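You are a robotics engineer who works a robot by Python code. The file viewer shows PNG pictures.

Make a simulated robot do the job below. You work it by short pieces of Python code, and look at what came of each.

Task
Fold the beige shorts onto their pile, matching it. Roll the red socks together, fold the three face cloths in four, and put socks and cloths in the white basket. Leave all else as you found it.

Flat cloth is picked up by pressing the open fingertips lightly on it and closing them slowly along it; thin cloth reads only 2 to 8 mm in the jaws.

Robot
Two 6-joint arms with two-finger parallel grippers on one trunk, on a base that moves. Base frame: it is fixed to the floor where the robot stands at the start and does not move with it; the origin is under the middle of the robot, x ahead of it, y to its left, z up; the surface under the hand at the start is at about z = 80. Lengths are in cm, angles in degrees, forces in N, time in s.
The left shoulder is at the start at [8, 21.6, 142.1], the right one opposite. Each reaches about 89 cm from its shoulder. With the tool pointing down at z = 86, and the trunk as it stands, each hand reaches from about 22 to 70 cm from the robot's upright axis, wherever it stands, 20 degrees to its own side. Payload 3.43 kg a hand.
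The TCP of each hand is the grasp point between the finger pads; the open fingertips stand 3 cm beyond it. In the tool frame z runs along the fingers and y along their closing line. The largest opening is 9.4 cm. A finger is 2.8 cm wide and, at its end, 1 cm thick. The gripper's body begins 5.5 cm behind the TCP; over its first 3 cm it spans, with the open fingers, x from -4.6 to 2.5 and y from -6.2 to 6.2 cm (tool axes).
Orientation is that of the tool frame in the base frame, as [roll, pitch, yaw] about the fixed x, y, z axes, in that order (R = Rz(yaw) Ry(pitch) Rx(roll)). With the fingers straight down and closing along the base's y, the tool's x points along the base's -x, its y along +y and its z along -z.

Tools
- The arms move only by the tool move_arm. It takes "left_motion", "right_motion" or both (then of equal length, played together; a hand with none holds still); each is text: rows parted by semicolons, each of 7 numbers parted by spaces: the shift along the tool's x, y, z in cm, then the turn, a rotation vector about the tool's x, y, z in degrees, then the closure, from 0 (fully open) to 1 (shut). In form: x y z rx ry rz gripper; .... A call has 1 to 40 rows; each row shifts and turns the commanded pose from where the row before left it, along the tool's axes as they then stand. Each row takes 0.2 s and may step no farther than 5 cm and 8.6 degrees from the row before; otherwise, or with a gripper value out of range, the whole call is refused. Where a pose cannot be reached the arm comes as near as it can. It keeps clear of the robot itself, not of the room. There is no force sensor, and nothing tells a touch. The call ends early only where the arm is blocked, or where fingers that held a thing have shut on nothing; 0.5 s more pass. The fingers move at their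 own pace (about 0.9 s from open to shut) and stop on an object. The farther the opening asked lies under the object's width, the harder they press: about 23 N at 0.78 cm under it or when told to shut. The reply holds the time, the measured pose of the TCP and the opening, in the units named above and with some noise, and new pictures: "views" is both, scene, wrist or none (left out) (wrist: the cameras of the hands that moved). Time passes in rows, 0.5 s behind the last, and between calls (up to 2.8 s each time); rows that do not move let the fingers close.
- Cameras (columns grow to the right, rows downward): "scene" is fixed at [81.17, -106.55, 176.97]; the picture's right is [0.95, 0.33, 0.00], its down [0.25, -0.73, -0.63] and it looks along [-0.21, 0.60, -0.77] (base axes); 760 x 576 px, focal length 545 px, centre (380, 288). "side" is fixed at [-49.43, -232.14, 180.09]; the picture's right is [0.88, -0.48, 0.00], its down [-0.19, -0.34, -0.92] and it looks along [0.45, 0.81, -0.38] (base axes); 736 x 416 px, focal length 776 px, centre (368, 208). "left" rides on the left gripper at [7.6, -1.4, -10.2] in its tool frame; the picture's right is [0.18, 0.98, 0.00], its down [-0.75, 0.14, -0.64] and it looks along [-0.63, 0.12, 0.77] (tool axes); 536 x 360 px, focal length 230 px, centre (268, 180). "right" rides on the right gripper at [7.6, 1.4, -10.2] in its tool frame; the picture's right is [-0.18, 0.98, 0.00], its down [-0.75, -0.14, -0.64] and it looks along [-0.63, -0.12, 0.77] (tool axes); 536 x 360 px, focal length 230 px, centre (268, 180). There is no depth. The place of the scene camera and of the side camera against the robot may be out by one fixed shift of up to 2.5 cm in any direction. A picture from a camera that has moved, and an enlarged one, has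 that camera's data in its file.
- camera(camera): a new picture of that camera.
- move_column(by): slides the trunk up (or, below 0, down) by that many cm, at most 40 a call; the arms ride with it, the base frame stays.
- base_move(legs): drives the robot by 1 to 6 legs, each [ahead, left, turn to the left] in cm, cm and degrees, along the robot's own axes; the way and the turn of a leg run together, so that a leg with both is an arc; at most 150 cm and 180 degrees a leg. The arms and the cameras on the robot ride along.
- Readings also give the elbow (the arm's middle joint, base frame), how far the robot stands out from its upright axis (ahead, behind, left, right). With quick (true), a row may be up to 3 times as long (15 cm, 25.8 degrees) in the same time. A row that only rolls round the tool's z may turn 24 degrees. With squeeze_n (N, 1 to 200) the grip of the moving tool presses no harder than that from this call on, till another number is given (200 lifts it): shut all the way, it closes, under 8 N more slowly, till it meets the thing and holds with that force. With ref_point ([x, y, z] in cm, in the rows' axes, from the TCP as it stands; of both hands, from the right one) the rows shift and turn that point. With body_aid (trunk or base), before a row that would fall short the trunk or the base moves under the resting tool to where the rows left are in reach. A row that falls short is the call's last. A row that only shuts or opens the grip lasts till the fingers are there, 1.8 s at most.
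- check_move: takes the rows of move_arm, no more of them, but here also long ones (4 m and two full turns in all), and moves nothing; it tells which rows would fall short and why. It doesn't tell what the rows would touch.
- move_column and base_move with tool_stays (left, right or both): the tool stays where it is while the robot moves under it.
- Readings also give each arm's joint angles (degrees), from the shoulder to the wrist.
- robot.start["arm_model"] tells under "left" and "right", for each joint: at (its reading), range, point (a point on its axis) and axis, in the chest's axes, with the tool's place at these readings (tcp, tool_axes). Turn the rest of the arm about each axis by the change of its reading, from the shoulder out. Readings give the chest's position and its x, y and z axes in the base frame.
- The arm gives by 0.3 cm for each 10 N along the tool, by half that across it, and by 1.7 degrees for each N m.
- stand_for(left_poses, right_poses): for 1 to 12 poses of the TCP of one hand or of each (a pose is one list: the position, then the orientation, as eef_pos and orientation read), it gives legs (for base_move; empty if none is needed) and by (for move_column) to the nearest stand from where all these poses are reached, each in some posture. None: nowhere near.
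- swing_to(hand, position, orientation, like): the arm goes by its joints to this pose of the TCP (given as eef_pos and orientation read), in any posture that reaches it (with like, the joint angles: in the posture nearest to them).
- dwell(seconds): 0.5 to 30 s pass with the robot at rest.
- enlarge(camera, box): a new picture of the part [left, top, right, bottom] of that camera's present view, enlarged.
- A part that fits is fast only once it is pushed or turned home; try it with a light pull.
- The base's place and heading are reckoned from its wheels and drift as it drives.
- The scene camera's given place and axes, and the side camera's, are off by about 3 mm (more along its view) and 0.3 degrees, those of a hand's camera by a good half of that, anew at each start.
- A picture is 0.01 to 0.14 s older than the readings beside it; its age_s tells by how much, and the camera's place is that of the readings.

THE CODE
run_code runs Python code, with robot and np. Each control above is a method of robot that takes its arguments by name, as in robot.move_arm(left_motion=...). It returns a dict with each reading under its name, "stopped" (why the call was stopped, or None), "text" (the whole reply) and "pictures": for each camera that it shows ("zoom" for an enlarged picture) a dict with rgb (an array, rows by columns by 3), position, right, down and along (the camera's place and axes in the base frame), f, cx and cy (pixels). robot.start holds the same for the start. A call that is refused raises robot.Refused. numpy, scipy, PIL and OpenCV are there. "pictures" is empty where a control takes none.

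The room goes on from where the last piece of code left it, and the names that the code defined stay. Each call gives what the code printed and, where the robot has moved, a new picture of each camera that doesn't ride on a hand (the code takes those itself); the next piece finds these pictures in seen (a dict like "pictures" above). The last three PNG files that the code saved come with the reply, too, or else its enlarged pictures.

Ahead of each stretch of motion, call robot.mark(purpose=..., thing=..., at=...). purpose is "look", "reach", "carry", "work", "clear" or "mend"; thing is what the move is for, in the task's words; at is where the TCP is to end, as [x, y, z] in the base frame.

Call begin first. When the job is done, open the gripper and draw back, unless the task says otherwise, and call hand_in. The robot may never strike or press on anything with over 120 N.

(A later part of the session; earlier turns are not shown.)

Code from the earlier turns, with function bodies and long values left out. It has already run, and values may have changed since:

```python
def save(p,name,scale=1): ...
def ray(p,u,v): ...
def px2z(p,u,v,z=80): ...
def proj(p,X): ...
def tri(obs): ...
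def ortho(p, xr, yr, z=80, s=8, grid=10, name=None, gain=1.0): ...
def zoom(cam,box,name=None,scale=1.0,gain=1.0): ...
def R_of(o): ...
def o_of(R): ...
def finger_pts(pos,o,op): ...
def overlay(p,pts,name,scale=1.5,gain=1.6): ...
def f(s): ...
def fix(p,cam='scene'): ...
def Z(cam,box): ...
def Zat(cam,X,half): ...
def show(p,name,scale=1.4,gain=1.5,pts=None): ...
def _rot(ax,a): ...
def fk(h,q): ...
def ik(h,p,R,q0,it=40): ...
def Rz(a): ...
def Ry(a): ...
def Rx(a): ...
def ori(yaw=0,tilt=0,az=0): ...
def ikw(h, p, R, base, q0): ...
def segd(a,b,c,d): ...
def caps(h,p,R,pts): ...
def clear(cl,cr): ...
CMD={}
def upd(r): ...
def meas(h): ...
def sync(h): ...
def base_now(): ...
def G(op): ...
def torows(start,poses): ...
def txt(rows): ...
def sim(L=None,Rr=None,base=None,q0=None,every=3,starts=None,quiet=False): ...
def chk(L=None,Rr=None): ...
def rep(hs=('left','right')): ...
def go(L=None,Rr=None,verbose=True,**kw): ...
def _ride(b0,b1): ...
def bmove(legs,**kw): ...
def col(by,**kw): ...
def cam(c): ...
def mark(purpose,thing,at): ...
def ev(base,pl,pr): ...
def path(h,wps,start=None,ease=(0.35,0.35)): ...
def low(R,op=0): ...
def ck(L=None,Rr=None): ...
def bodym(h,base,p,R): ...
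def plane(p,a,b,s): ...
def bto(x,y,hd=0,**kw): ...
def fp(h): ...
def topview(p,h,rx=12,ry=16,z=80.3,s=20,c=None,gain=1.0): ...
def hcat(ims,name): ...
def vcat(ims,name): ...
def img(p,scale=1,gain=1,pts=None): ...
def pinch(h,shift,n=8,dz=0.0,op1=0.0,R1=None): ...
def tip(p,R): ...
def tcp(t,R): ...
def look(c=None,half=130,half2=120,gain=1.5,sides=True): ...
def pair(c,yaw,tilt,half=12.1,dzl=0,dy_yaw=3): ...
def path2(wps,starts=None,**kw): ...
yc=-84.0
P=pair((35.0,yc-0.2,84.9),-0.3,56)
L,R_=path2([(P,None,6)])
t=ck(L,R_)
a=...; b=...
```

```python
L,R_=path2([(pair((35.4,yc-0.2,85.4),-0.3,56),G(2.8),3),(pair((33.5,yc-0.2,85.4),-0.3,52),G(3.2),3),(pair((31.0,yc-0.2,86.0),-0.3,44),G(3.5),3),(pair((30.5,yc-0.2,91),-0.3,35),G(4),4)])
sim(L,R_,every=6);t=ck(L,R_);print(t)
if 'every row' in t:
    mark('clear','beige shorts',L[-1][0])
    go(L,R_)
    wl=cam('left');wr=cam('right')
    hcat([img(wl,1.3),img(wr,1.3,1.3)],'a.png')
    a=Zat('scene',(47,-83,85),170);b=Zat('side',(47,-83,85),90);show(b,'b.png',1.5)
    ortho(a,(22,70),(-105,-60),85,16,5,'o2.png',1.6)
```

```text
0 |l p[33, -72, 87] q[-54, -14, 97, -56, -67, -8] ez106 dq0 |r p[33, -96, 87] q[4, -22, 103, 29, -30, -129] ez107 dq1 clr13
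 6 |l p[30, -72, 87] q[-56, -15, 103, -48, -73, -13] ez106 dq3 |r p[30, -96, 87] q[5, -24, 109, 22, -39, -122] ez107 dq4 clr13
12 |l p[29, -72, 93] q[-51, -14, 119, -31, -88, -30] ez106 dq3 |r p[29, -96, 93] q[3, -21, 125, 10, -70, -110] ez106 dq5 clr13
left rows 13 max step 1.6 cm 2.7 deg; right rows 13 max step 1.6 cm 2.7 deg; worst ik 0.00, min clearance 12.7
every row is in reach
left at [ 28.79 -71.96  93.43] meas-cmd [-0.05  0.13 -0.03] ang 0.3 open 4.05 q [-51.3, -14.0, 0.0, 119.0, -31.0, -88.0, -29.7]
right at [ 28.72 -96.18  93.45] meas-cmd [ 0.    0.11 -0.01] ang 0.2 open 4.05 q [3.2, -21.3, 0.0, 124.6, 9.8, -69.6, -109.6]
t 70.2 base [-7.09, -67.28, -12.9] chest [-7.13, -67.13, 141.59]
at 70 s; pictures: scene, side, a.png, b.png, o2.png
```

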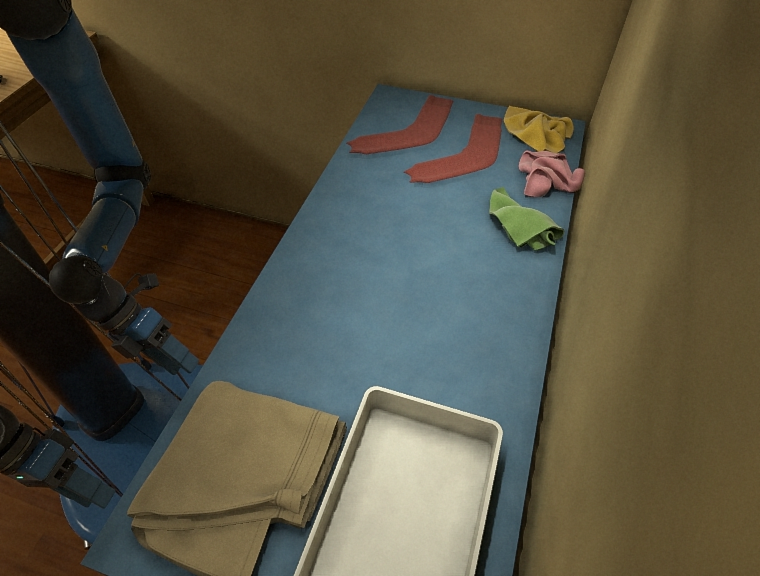

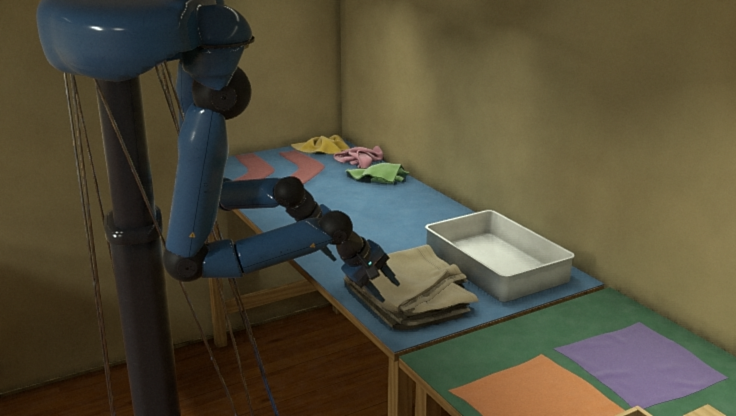

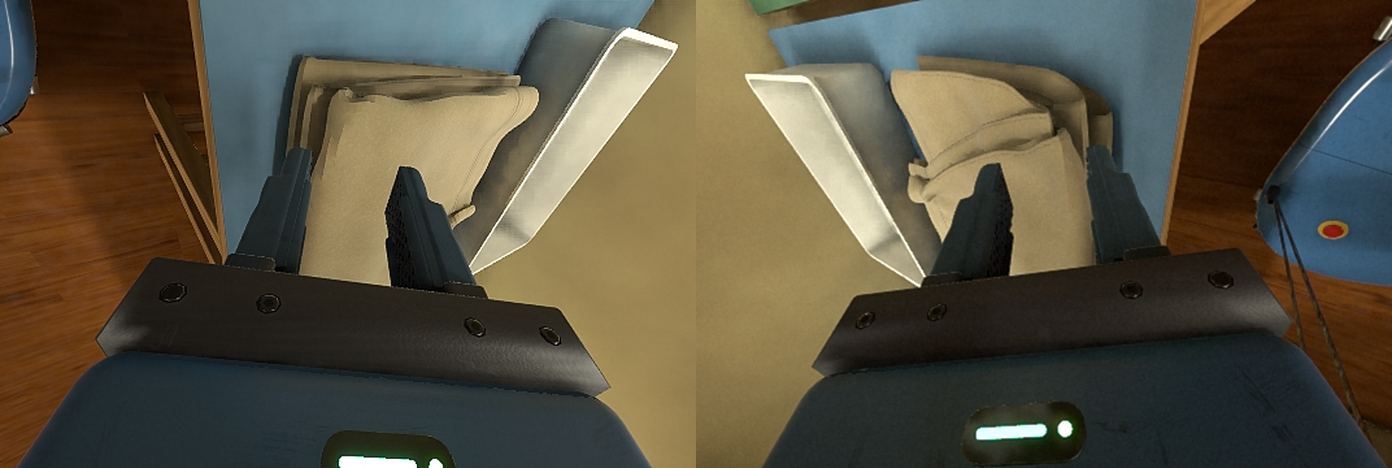

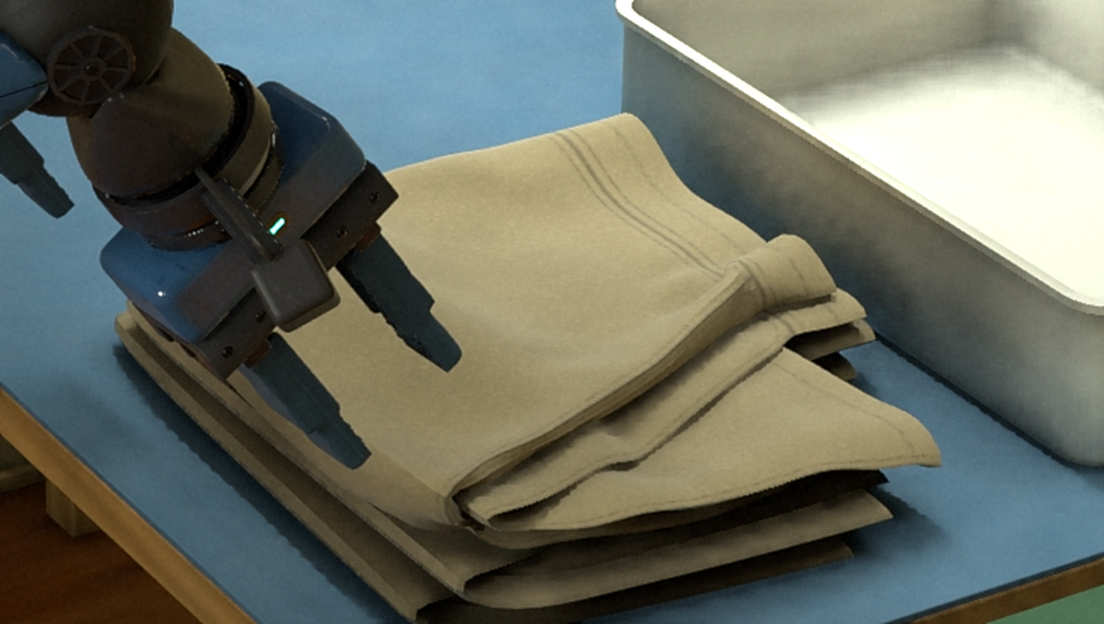

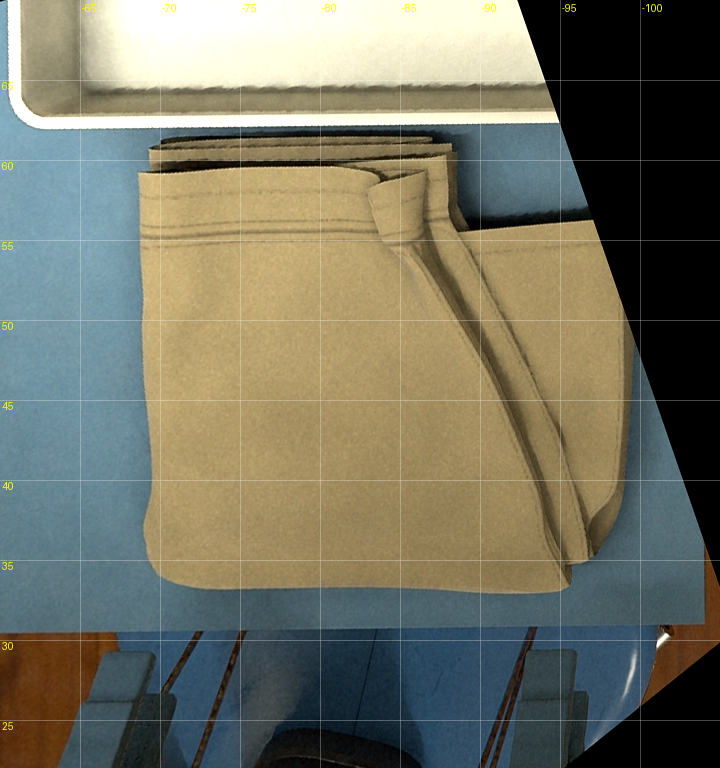

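```python
a=Z('scene',[335,80,515,200]);sockpic=a
ortho(a,(24,76),(-2,52),80.4,20,5,'o1.png',2.0)
a2=Z('scene',[470,95,610,265]);show(a2,'a.png',1.6,1.7)
b2=Z('side',[300,125,430,195]);show(b2,'b.png',1.8,1.5)
```

```text
at 70 s; pictures: o1.png, a.png, b.png
```

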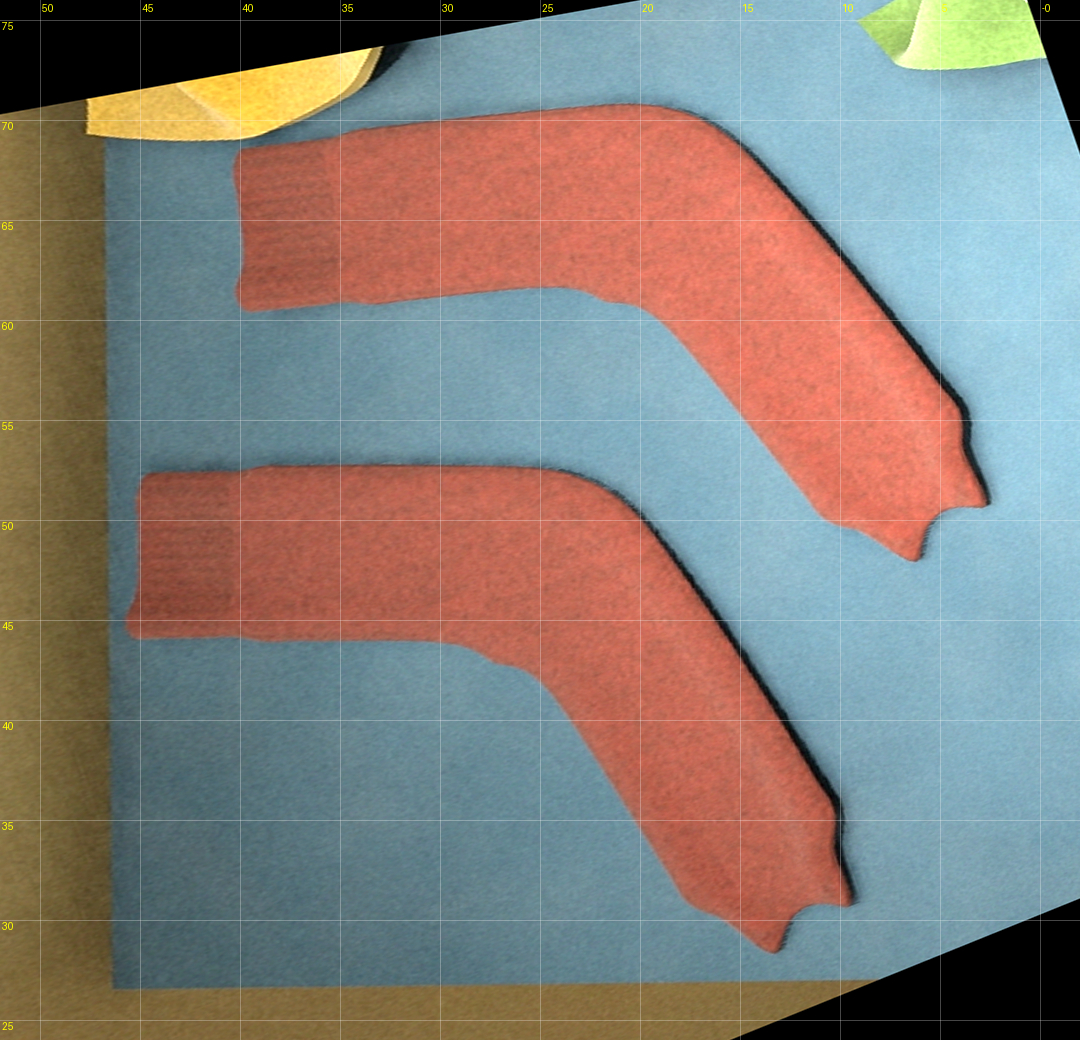

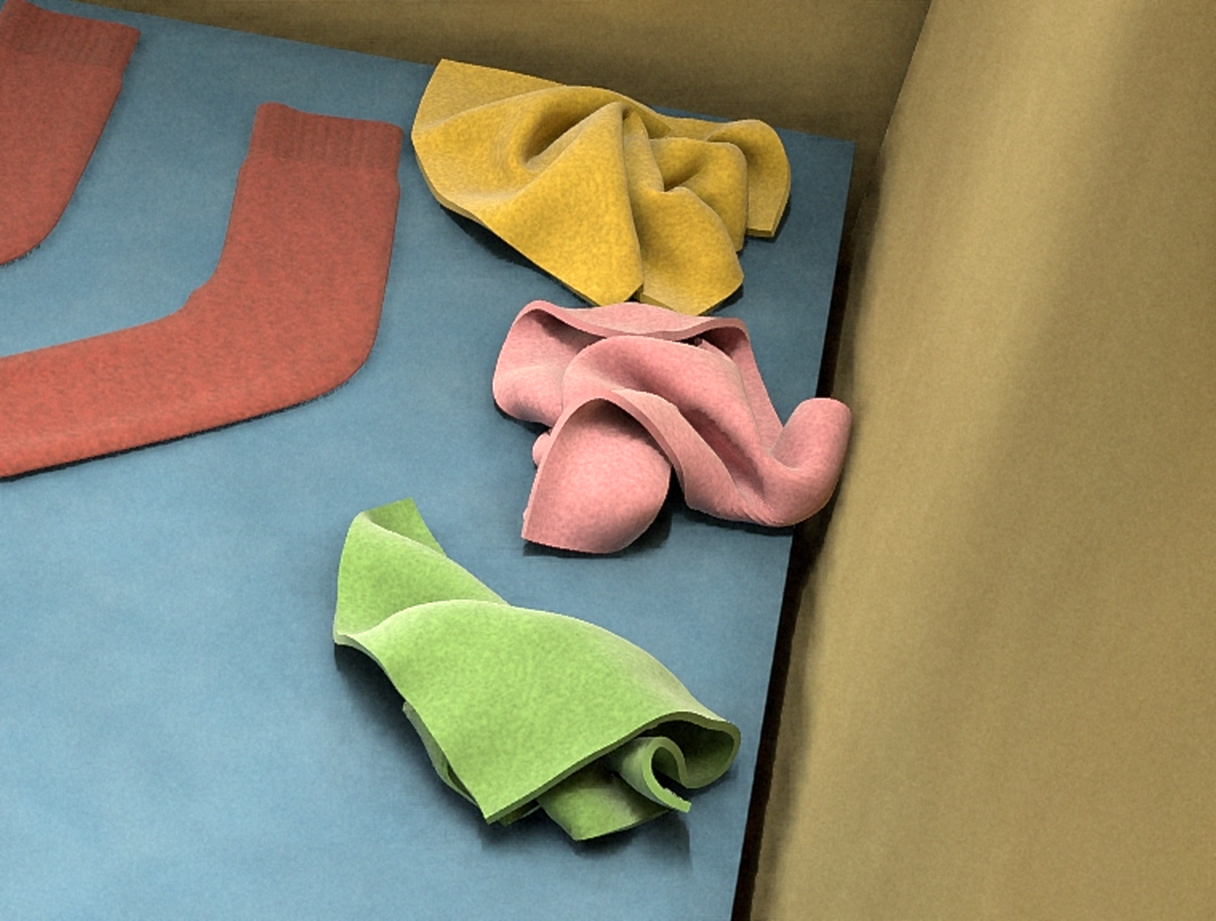

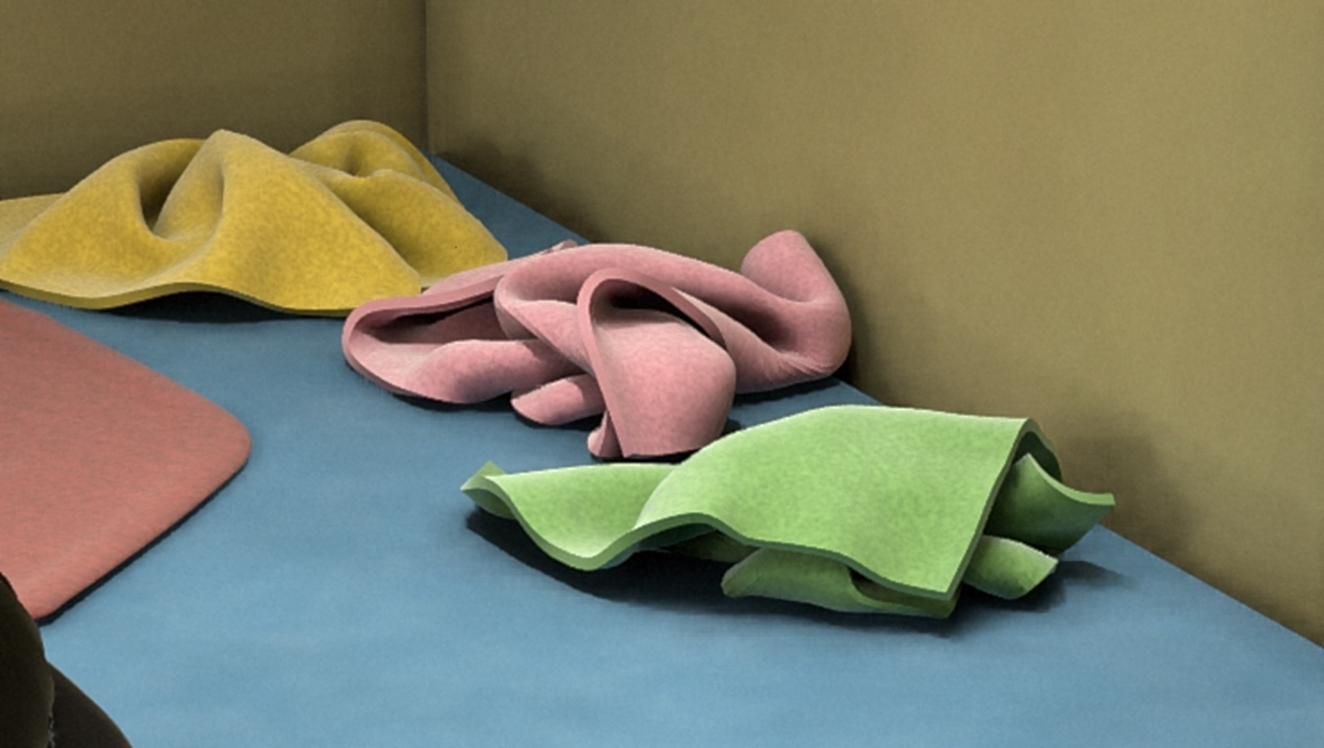

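```python
mark('reach','red socks',[39,11,93])
bto(4.5,7,0)
a=Zat('scene',(43,0,90),100)
show(a,'a.png',1.4,1.5,np.vstack([fp('left'),fp('right')]))
RLs=ori(90);RRs=ori(34)
L=path('left',[((44,23,92),ori(0,16,0),G(5),11),((48.3,38,86),RLs,G(5),11)])
R_=path('right',[((41,1,91),ori(62,16,0),G(5),11),((35.8,15.4,86),RRs,G(5),11)])
sim(L,R_,every=4);print(ck(L,R_))
```

```text
left at [41.83  9.53 93.41] meas-cmd [0. 0. 0.] ang 0.0 open 4.05 q [-51.2, -14.0, 0.0, 119.0, -31.1, -87.9, -29.6]
right at [ 46.51 -14.23  93.4 ] meas-cmd [0. 0. 0.] ang 0.0 open 4.05 q [3.2, -21.3, 0.0, 124.6, 9.9, -69.5, -109.7]
t 74.9 base [5.39, 7.39, -1.7] chest [5.63, 7.11, 141.59]
 0 |l p[42, 10, 93] q[-50, -14, 119, -30, -89, -24] ez106 dq5 |r p[46, -14, 93] q[0, -21, 125, 7, -71, -103] ez106 dq7 clr13
 4 |l p[43, 14, 93] q[-38, -15, 122, -21, -92, -6] ez106 dq4 |r p[44, -9, 93] q[-15, -20, 125, -4, -79, -71] ez106 dq8 clr11
 8 |l p[43, 20, 92] q[-20, -17, 124, -10, -91, 7] ez106 dq5 |r p[42, -2, 92] q[-31, -15, 121, -9, -89, -41] ez106 dq7 clr10
12 |l p[45, 26, 91] q[-5, -15, 121, -4, -94, 23] ez106 dq5 |r p[40, 4, 90] q[-42, -10, 115, -9, -96, -18] ez105 dq5 clr11
16 |l p[47, 32, 89] q[7, -9, 112, -3, -96, 43] ez105 dq5 |r p[38, 10, 88] q[-50, -3, 105, -6, -98, 1] ez105 dq5 clr8
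20 |l p[48, 37, 86] q[16, -2, 101, -1, -98, 67] ez105 dq6 |r p[36, 15, 86] q[-54, 2, 96, -1, -98, 16] ez106 dq3 clr8
21 |l p[48, 38, 86] q[17, 0, 99, 0, -99, 74] ez105 dq7 |r p[36, 15, 86] q[-54, 3, 95, 0, -98, 19] ez106 dq3 clr8
left rows 22 max step 1.9 cm 8.3 deg; right rows 22 max step 1.8 cm 4.1 deg; worst ik 0.00, min clearance 7.7
every row is in reach
at 75 s; pictures: scene, side, a.png
```

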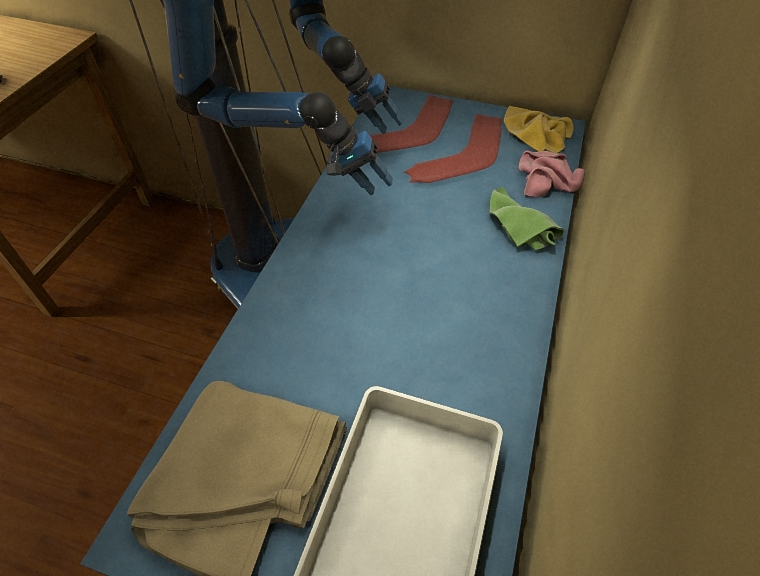

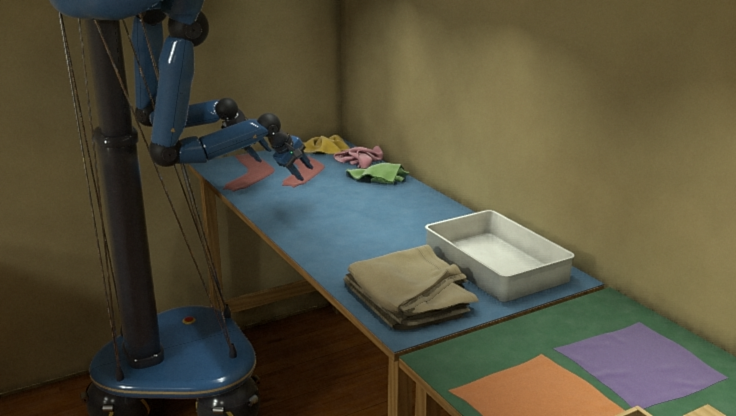

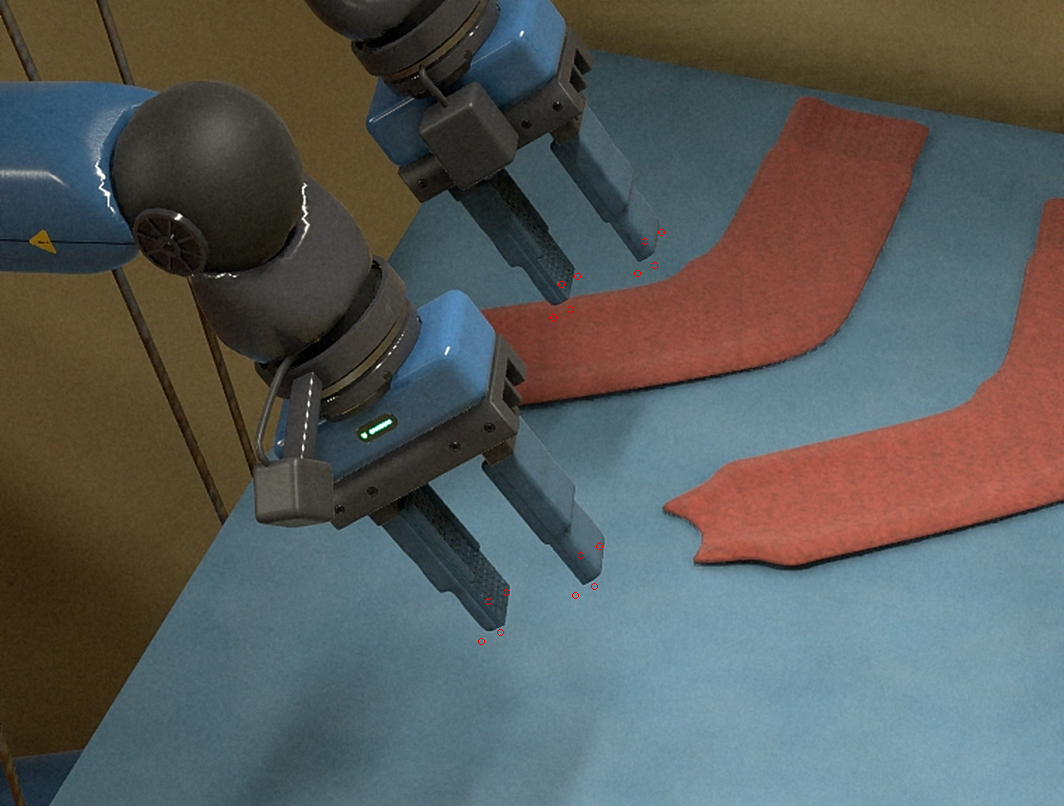

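```python
def resync(hs=('left','right')):
    for h in hs:
        p,R=meas(h);c=CMD[h];CMD[h]=(np.array([p[0],p[1],c[0][2]]),c[1],c[2])
L=path('left',[((44,23,92),ori(0,16,0),G(5),11),((48.3,37.4,86),RLs,G(5),11)])
R_=path('right',[((41,1,91),ori(62,16,0),G(5),11),((35.8,15.0,86),RRs,G(5),11)])
mark('reach','red socks',L[-1][0])
go(L,R_);resync()
wl=cam('left');wr=cam('right')
hcat([img(wl,1.3),img(wr,1.3,1.3)],'a.png');hcat([topview(wl,'left',z=80.4),topview(wr,'right',z=80.4,gain=1.3)],'b.png')
```

```text
left at [48.28 37.51 86.  ] meas-cmd [-0.02  0.11  0.  ] ang 0.2 open 5.05 q [16.5, -0.7, 0.0, 99.5, 0.1, -98.9, 75.4]
right at [35.8  15.16 86.02] meas-cmd [0.   0.16 0.02] ang 0.2 open 5.05 q [-54.2, 2.9, 0.0, 95.4, -0.1, -98.5, 18.4]
t 79.9 base [5.39, 7.42, -1.7] chest [5.64, 7.27, 141.59]
at 80 s; pictures: scene, side, a.png, b.png
```

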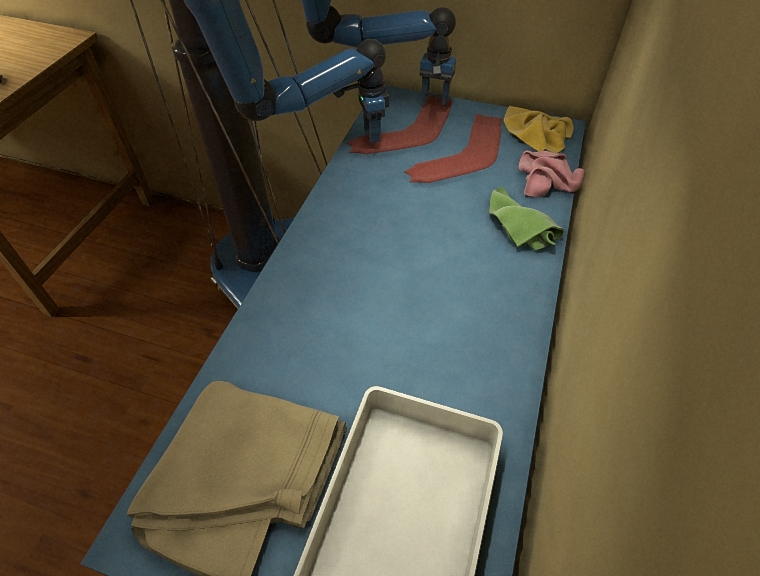

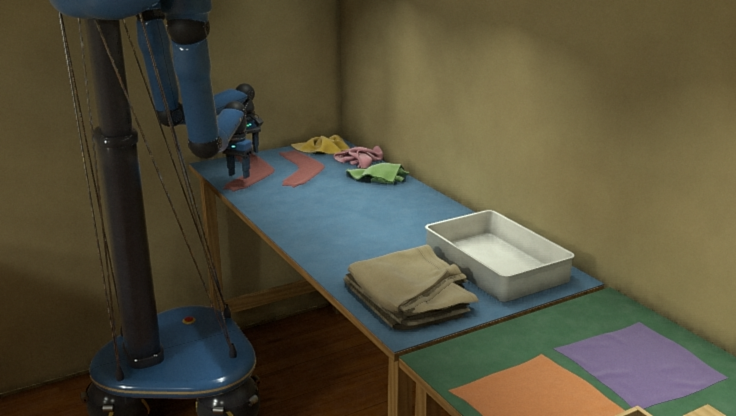

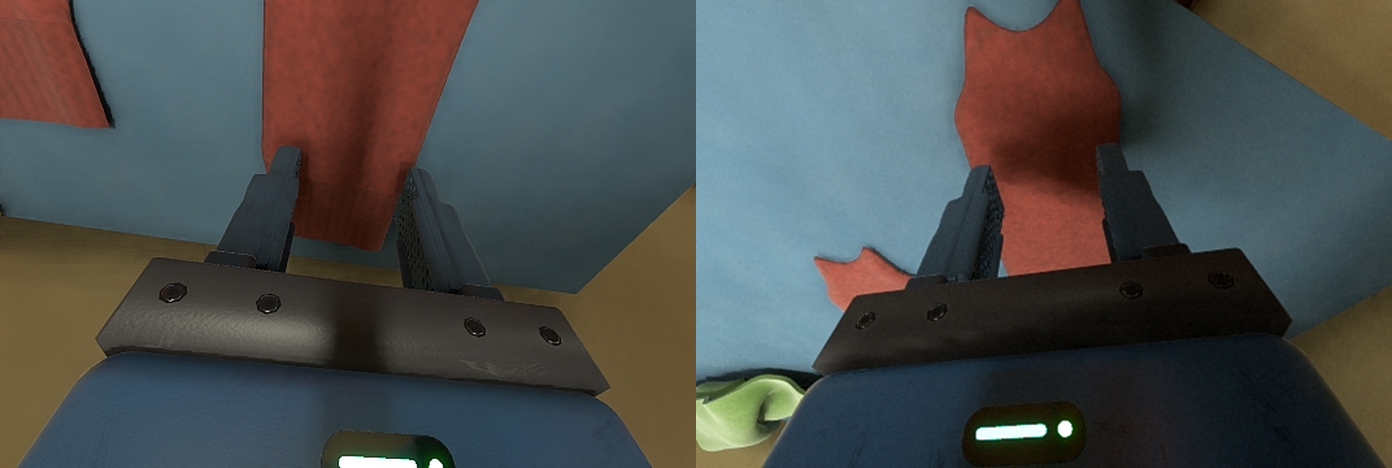

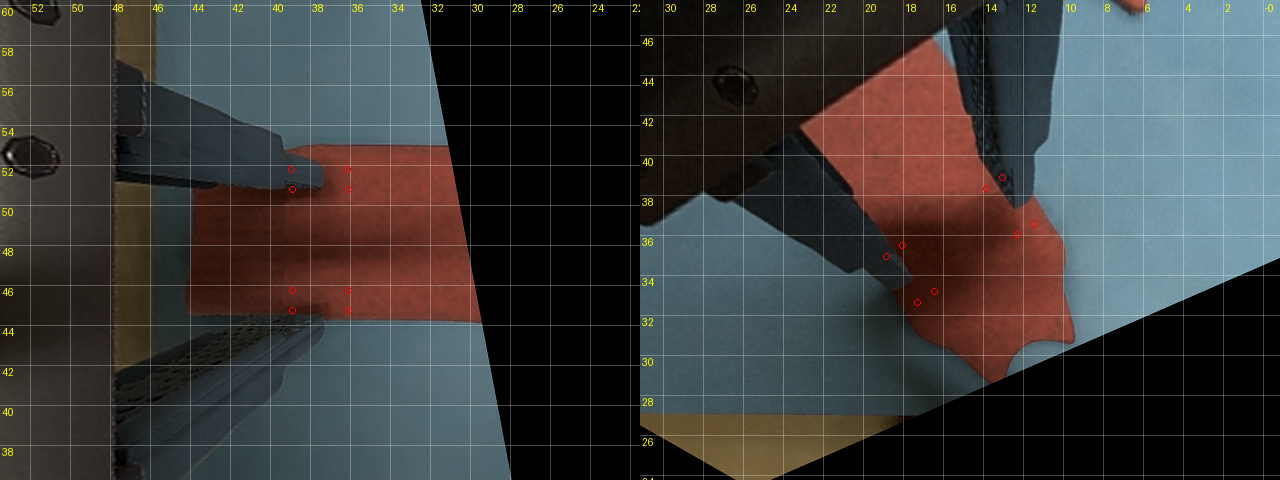

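```python
pl=np.array([48.6,37.4,83.25]);pr=np.array([35.9,15.4,83.25])
go(path('left',[(pl,None,None,4)]),path('right',[(pr,None,None,4)]))
```

```text
left at [48.64 37.38 83.28] meas-cmd [ 0.04 -0.02  0.03] ang 0.1 open 5.05 q [16.1, -0.2, 0.0, 94.1, 0.1, -93.9, 75.6]
right at [35.93 15.36 83.32] meas-cmd [ 0.03 -0.04  0.07] ang 0.3 open 5.03 q [-54.3, 3.3, 0.0, 90.1, -0.1, -93.6, 18.4]
t 81.4 base [5.39, 7.42, -1.7] chest [5.64, 7.26, 141.59]
at 81 s; pictures: scene, side
```

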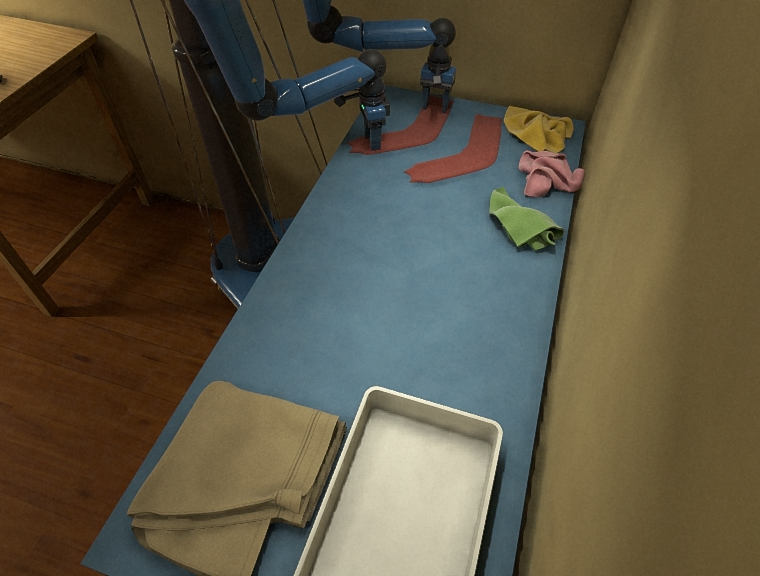

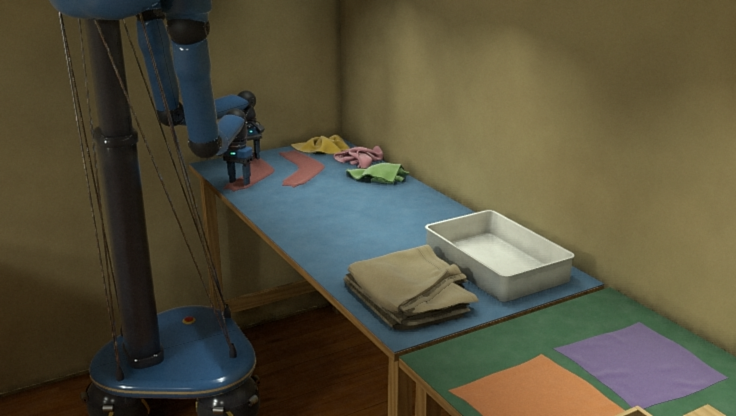

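```python
go(pinch('left',[0,0,0],n=7,dz=-0.16),pinch('right',[0,0,0],n=7,dz=-0.12))
wl=cam('left');wr=cam('right')
hcat([img(wl,1.3),img(wr,1.3,1.3)],'a.png')
show(Z('scene',[335,80,515,200]),'b.png',1.4,1.8)
```

```text
left at [48.63 37.35 83.24] meas-cmd [ 0.03 -0.05  0.15] ang 0.3 open 0.69 q [16.1, -0.4, 0.0, 94.2, 0.0, -93.5, 75.6]
right at [35.93 15.4  83.28] meas-cmd [0.03 0.   0.15] ang 0.3 open 0.39 q [-54.3, 3.2, 0.0, 90.1, -0.1, -93.1, 18.4]
t 89.6 base [5.39, 7.42, -1.7] chest [5.59, 7.24, 141.6]
at 90 s; pictures: scene, side, a.png, b.png
```

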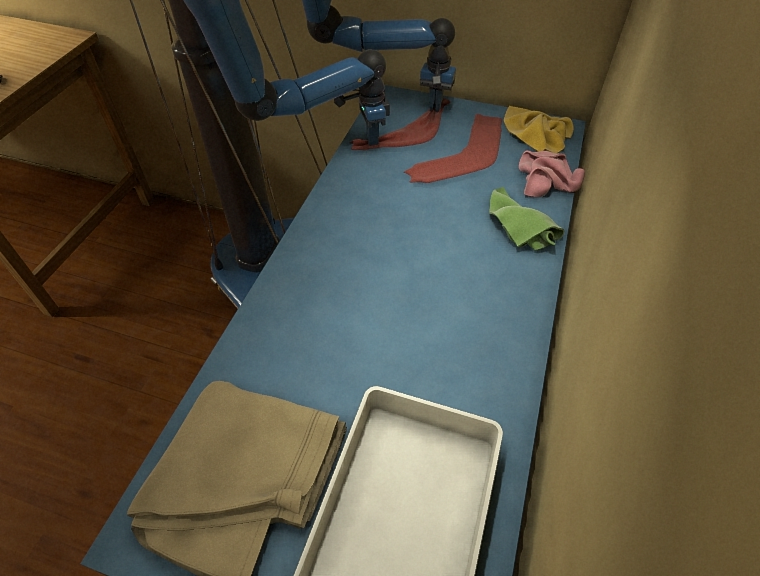

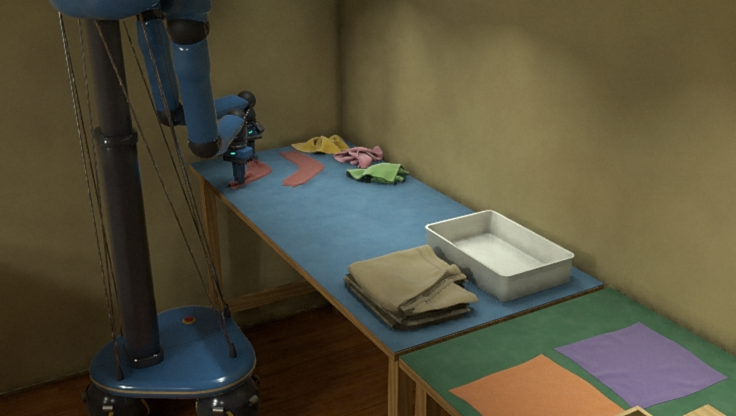

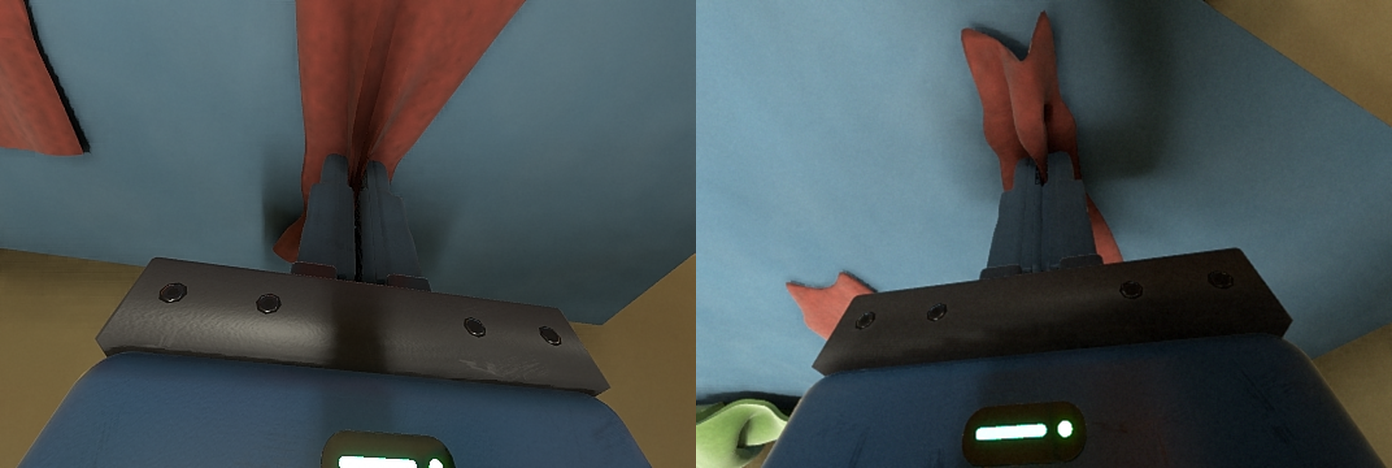

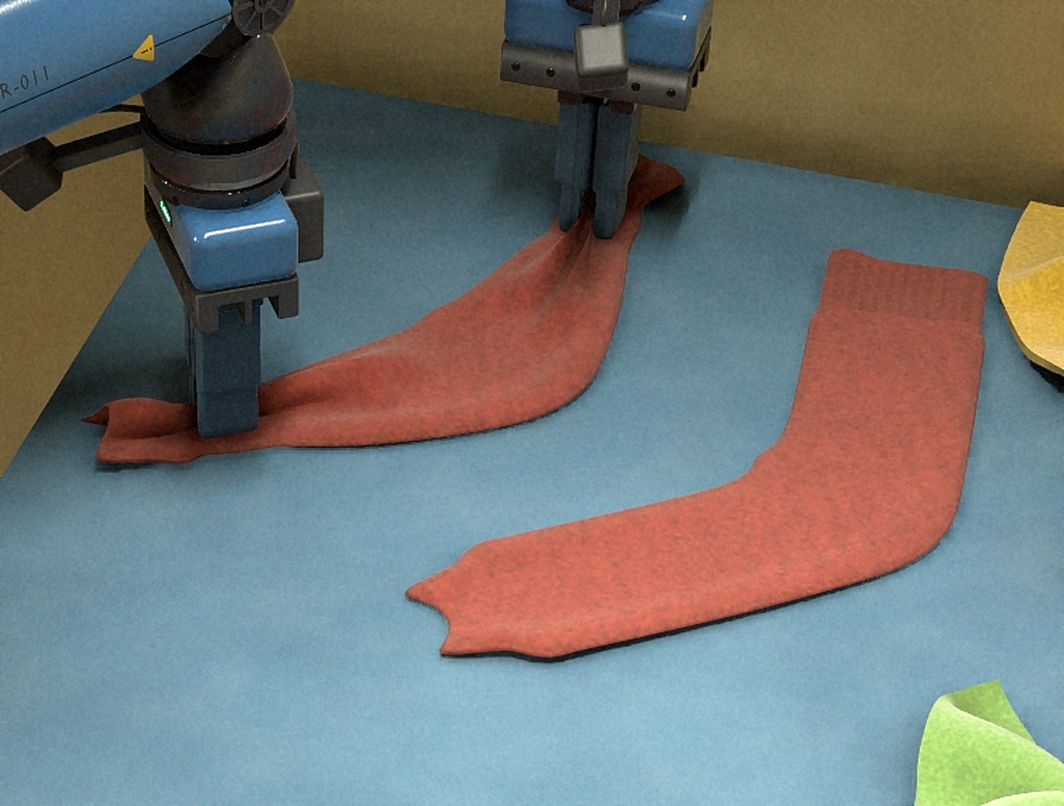

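```python
RL2=ori(95.5);RR2=ori(39.5)
L=path('left',[((52,36,91),ori(91.5,4,0),None,5),((63,31.5,92.5),ori(94,6,0),None,5),((68,30.2,89),ori(95.5,5,0),None,4),((65.6,31.1,84.6),RL2,None,4),((65.5,31.1,83.7),RL2,None,2)])
R_=path('right',[((39.8,13.7,91),ori(35.5),None,5),((52,8.6,92.5),ori(38),None,5),((57.6,7.1,89),RR2,None,4),((55.2,8.0,84.6),RR2,None,4),((55.1,8.0,83.7),RR2,None,2)])
sim(L,R_,every=4);t=ck(L,R_);print(t)
if 'every row' in t:
    mark('carry','red socks',L[-1][0])
    go(L,R_)
    wl=cam('left');wr=cam('right')
    hcat([img(wl,1.3),img(wr,1.3,1.3)],'a.png')
    a=Z('scene',[365,85,545,205]);show(a,'b.png',1.4,1.8)
```

```text
0 |l p[49, 37, 84] q[16, 0, 96, 0, -95, 76] ez105 dq1 |r p[36, 15, 84] q[-54, 3, 91, 0, -95, 18] ez106 dq2 clr8
 4 |l p[52, 36, 91] q[13, 3, 104, 1, -103, 80] ez106 dq1 |r p[40, 14, 91] q[-48, 6, 101, 0, -107, 11] ez106 dq2 clr9
 8 |l p[61, 32, 92] q[6, 16, 90, 0, -100, 89] ez108 dq5 |r p[50, 9, 92] q[-35, 14, 92, 0, -107, -5] ez107 dq4 clr12
12 |l p[68, 30, 90] q[4, 27, 70, 0, -91, 93] ez111 dq6 |r p[57, 7, 90] q[-28, 22, 76, 0, -99, -13] ez110 dq5 clr12
16 |l p[66, 31, 85] q[4, 27, 60, 0, -86, 93] ez111 dq1 |r p[56, 8, 85] q[-29, 21, 70, 0, -91, -12] ez109 dq2 clr12
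19 |l p[66, 31, 84] q[5, 28, 56, 0, -84, 93] ez111 dq1 |r p[55, 8, 84] q[-30, 21, 67, 0, -88, -11] ez109 dq1 clr12
left rows 20 max step 2.9 cm 1.3 deg; right rows 20 max step 3.2 cm 0.5 deg; worst ik 0.01, min clearance 7.9
every row is in reach
left at [65.54 31.08 83.72] meas-cmd [ 0.04 -0.02  0.02] ang 0.3 open 0.69 q [4.6, 27.7, 0.0, 56.4, 0.2, -84.0, 92.4]
right at [55.15  7.94 83.73] meas-cmd [ 0.05 -0.06  0.03] ang 0.4 open 0.39 q [-29.8, 20.6, 0.0, 67.5, -0.1, -88.3, -11.2]
t 93.9 base [5.39, 7.42, -1.7] chest [5.65, 7.27, 141.6]
at 94 s; pictures: scene, side, a.png, b.png
```

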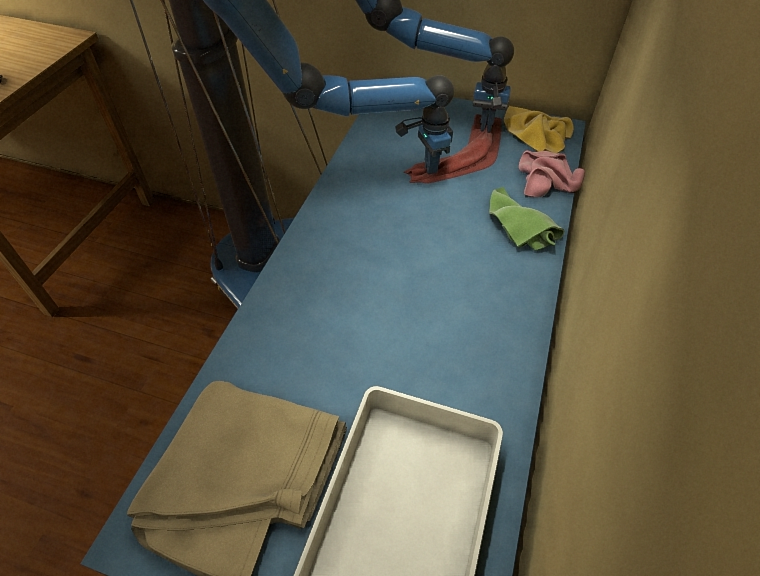

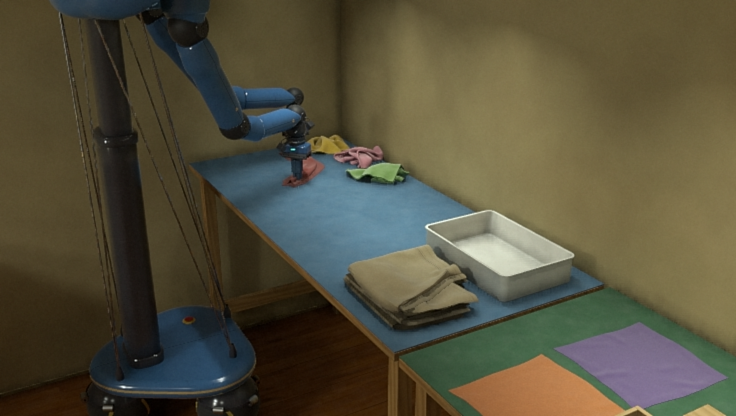

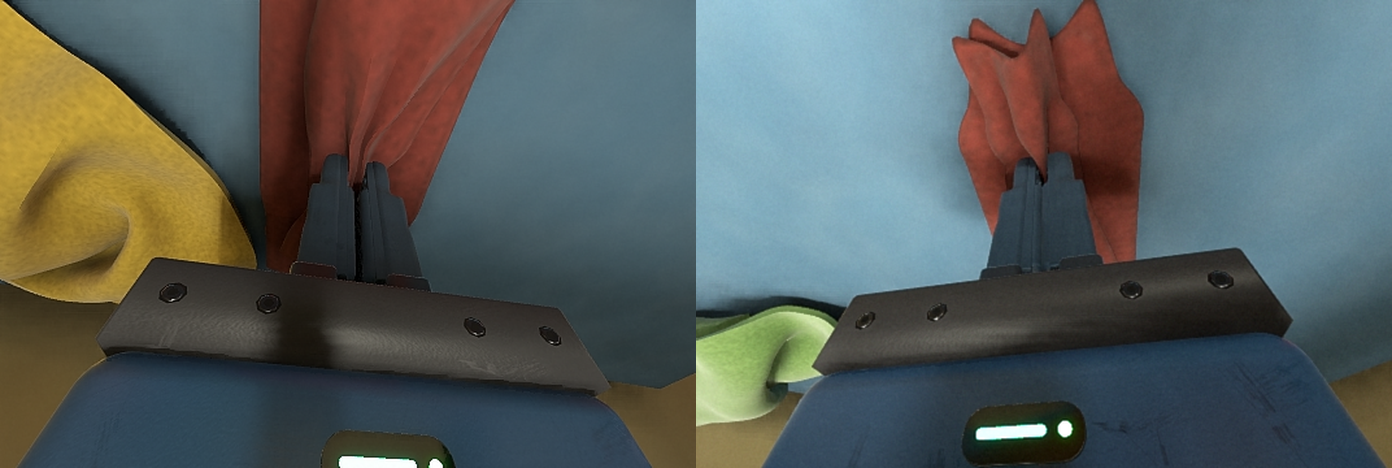

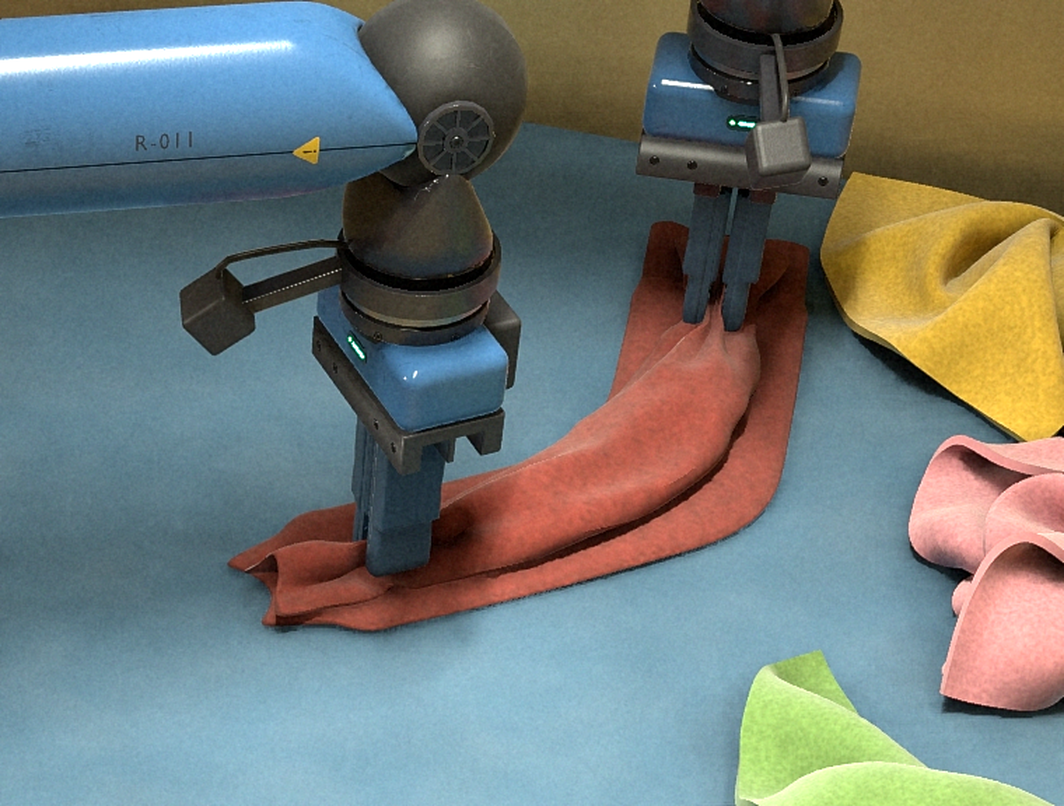

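```python
L=path('left',[((65.4,31.1,83.5),None,G(0.9),1),(None,None,G(5.6),6),(None,None,None,1),((65.2,31.6,87.5),ori(80),G(6),4)])
R_=path('right',[((54.8,8.4,83.5),None,G(0.6),1),(None,None,G(5.6),6),(None,None,None,1),((52.5,5,89),ori(45,6,0),G(6),4)])
t=ck(L,R_);print(t)
mark('clear','red socks',L[-1][0])
go(L,R_)
wl=cam('left');wr=cam('right')
hcat([img(wl,1.3),img(wr,1.3,1.3)],'a.png')
a=Z('scene',[365,85,545,205]);show(a,'b.png',1.4,1.8)
show(Zat('side',(62,20,81),62),'c.png',1.5,1.5)
```

```text
every row is in reach
left at [65.2  31.6  87.48] meas-cmd [ 0.   -0.   -0.02] ang 0.3 open 5.91 q [5.2, 25.8, 0.0, 66.2, 0.2, -91.9, 76.5]
right at [52.48  4.9  89.03] meas-cmd [-0.02 -0.1   0.03] ang 0.2 open 6.02 q [-29.2, 10.5, 0.0, 91.1, -2.8, -96.3, -17.9]
t 97.3 base [5.39, 7.42, -1.7] chest [5.63, 7.26, 141.59]
at 97 s; pictures: scene, side, a.png, b.png, c.png
```

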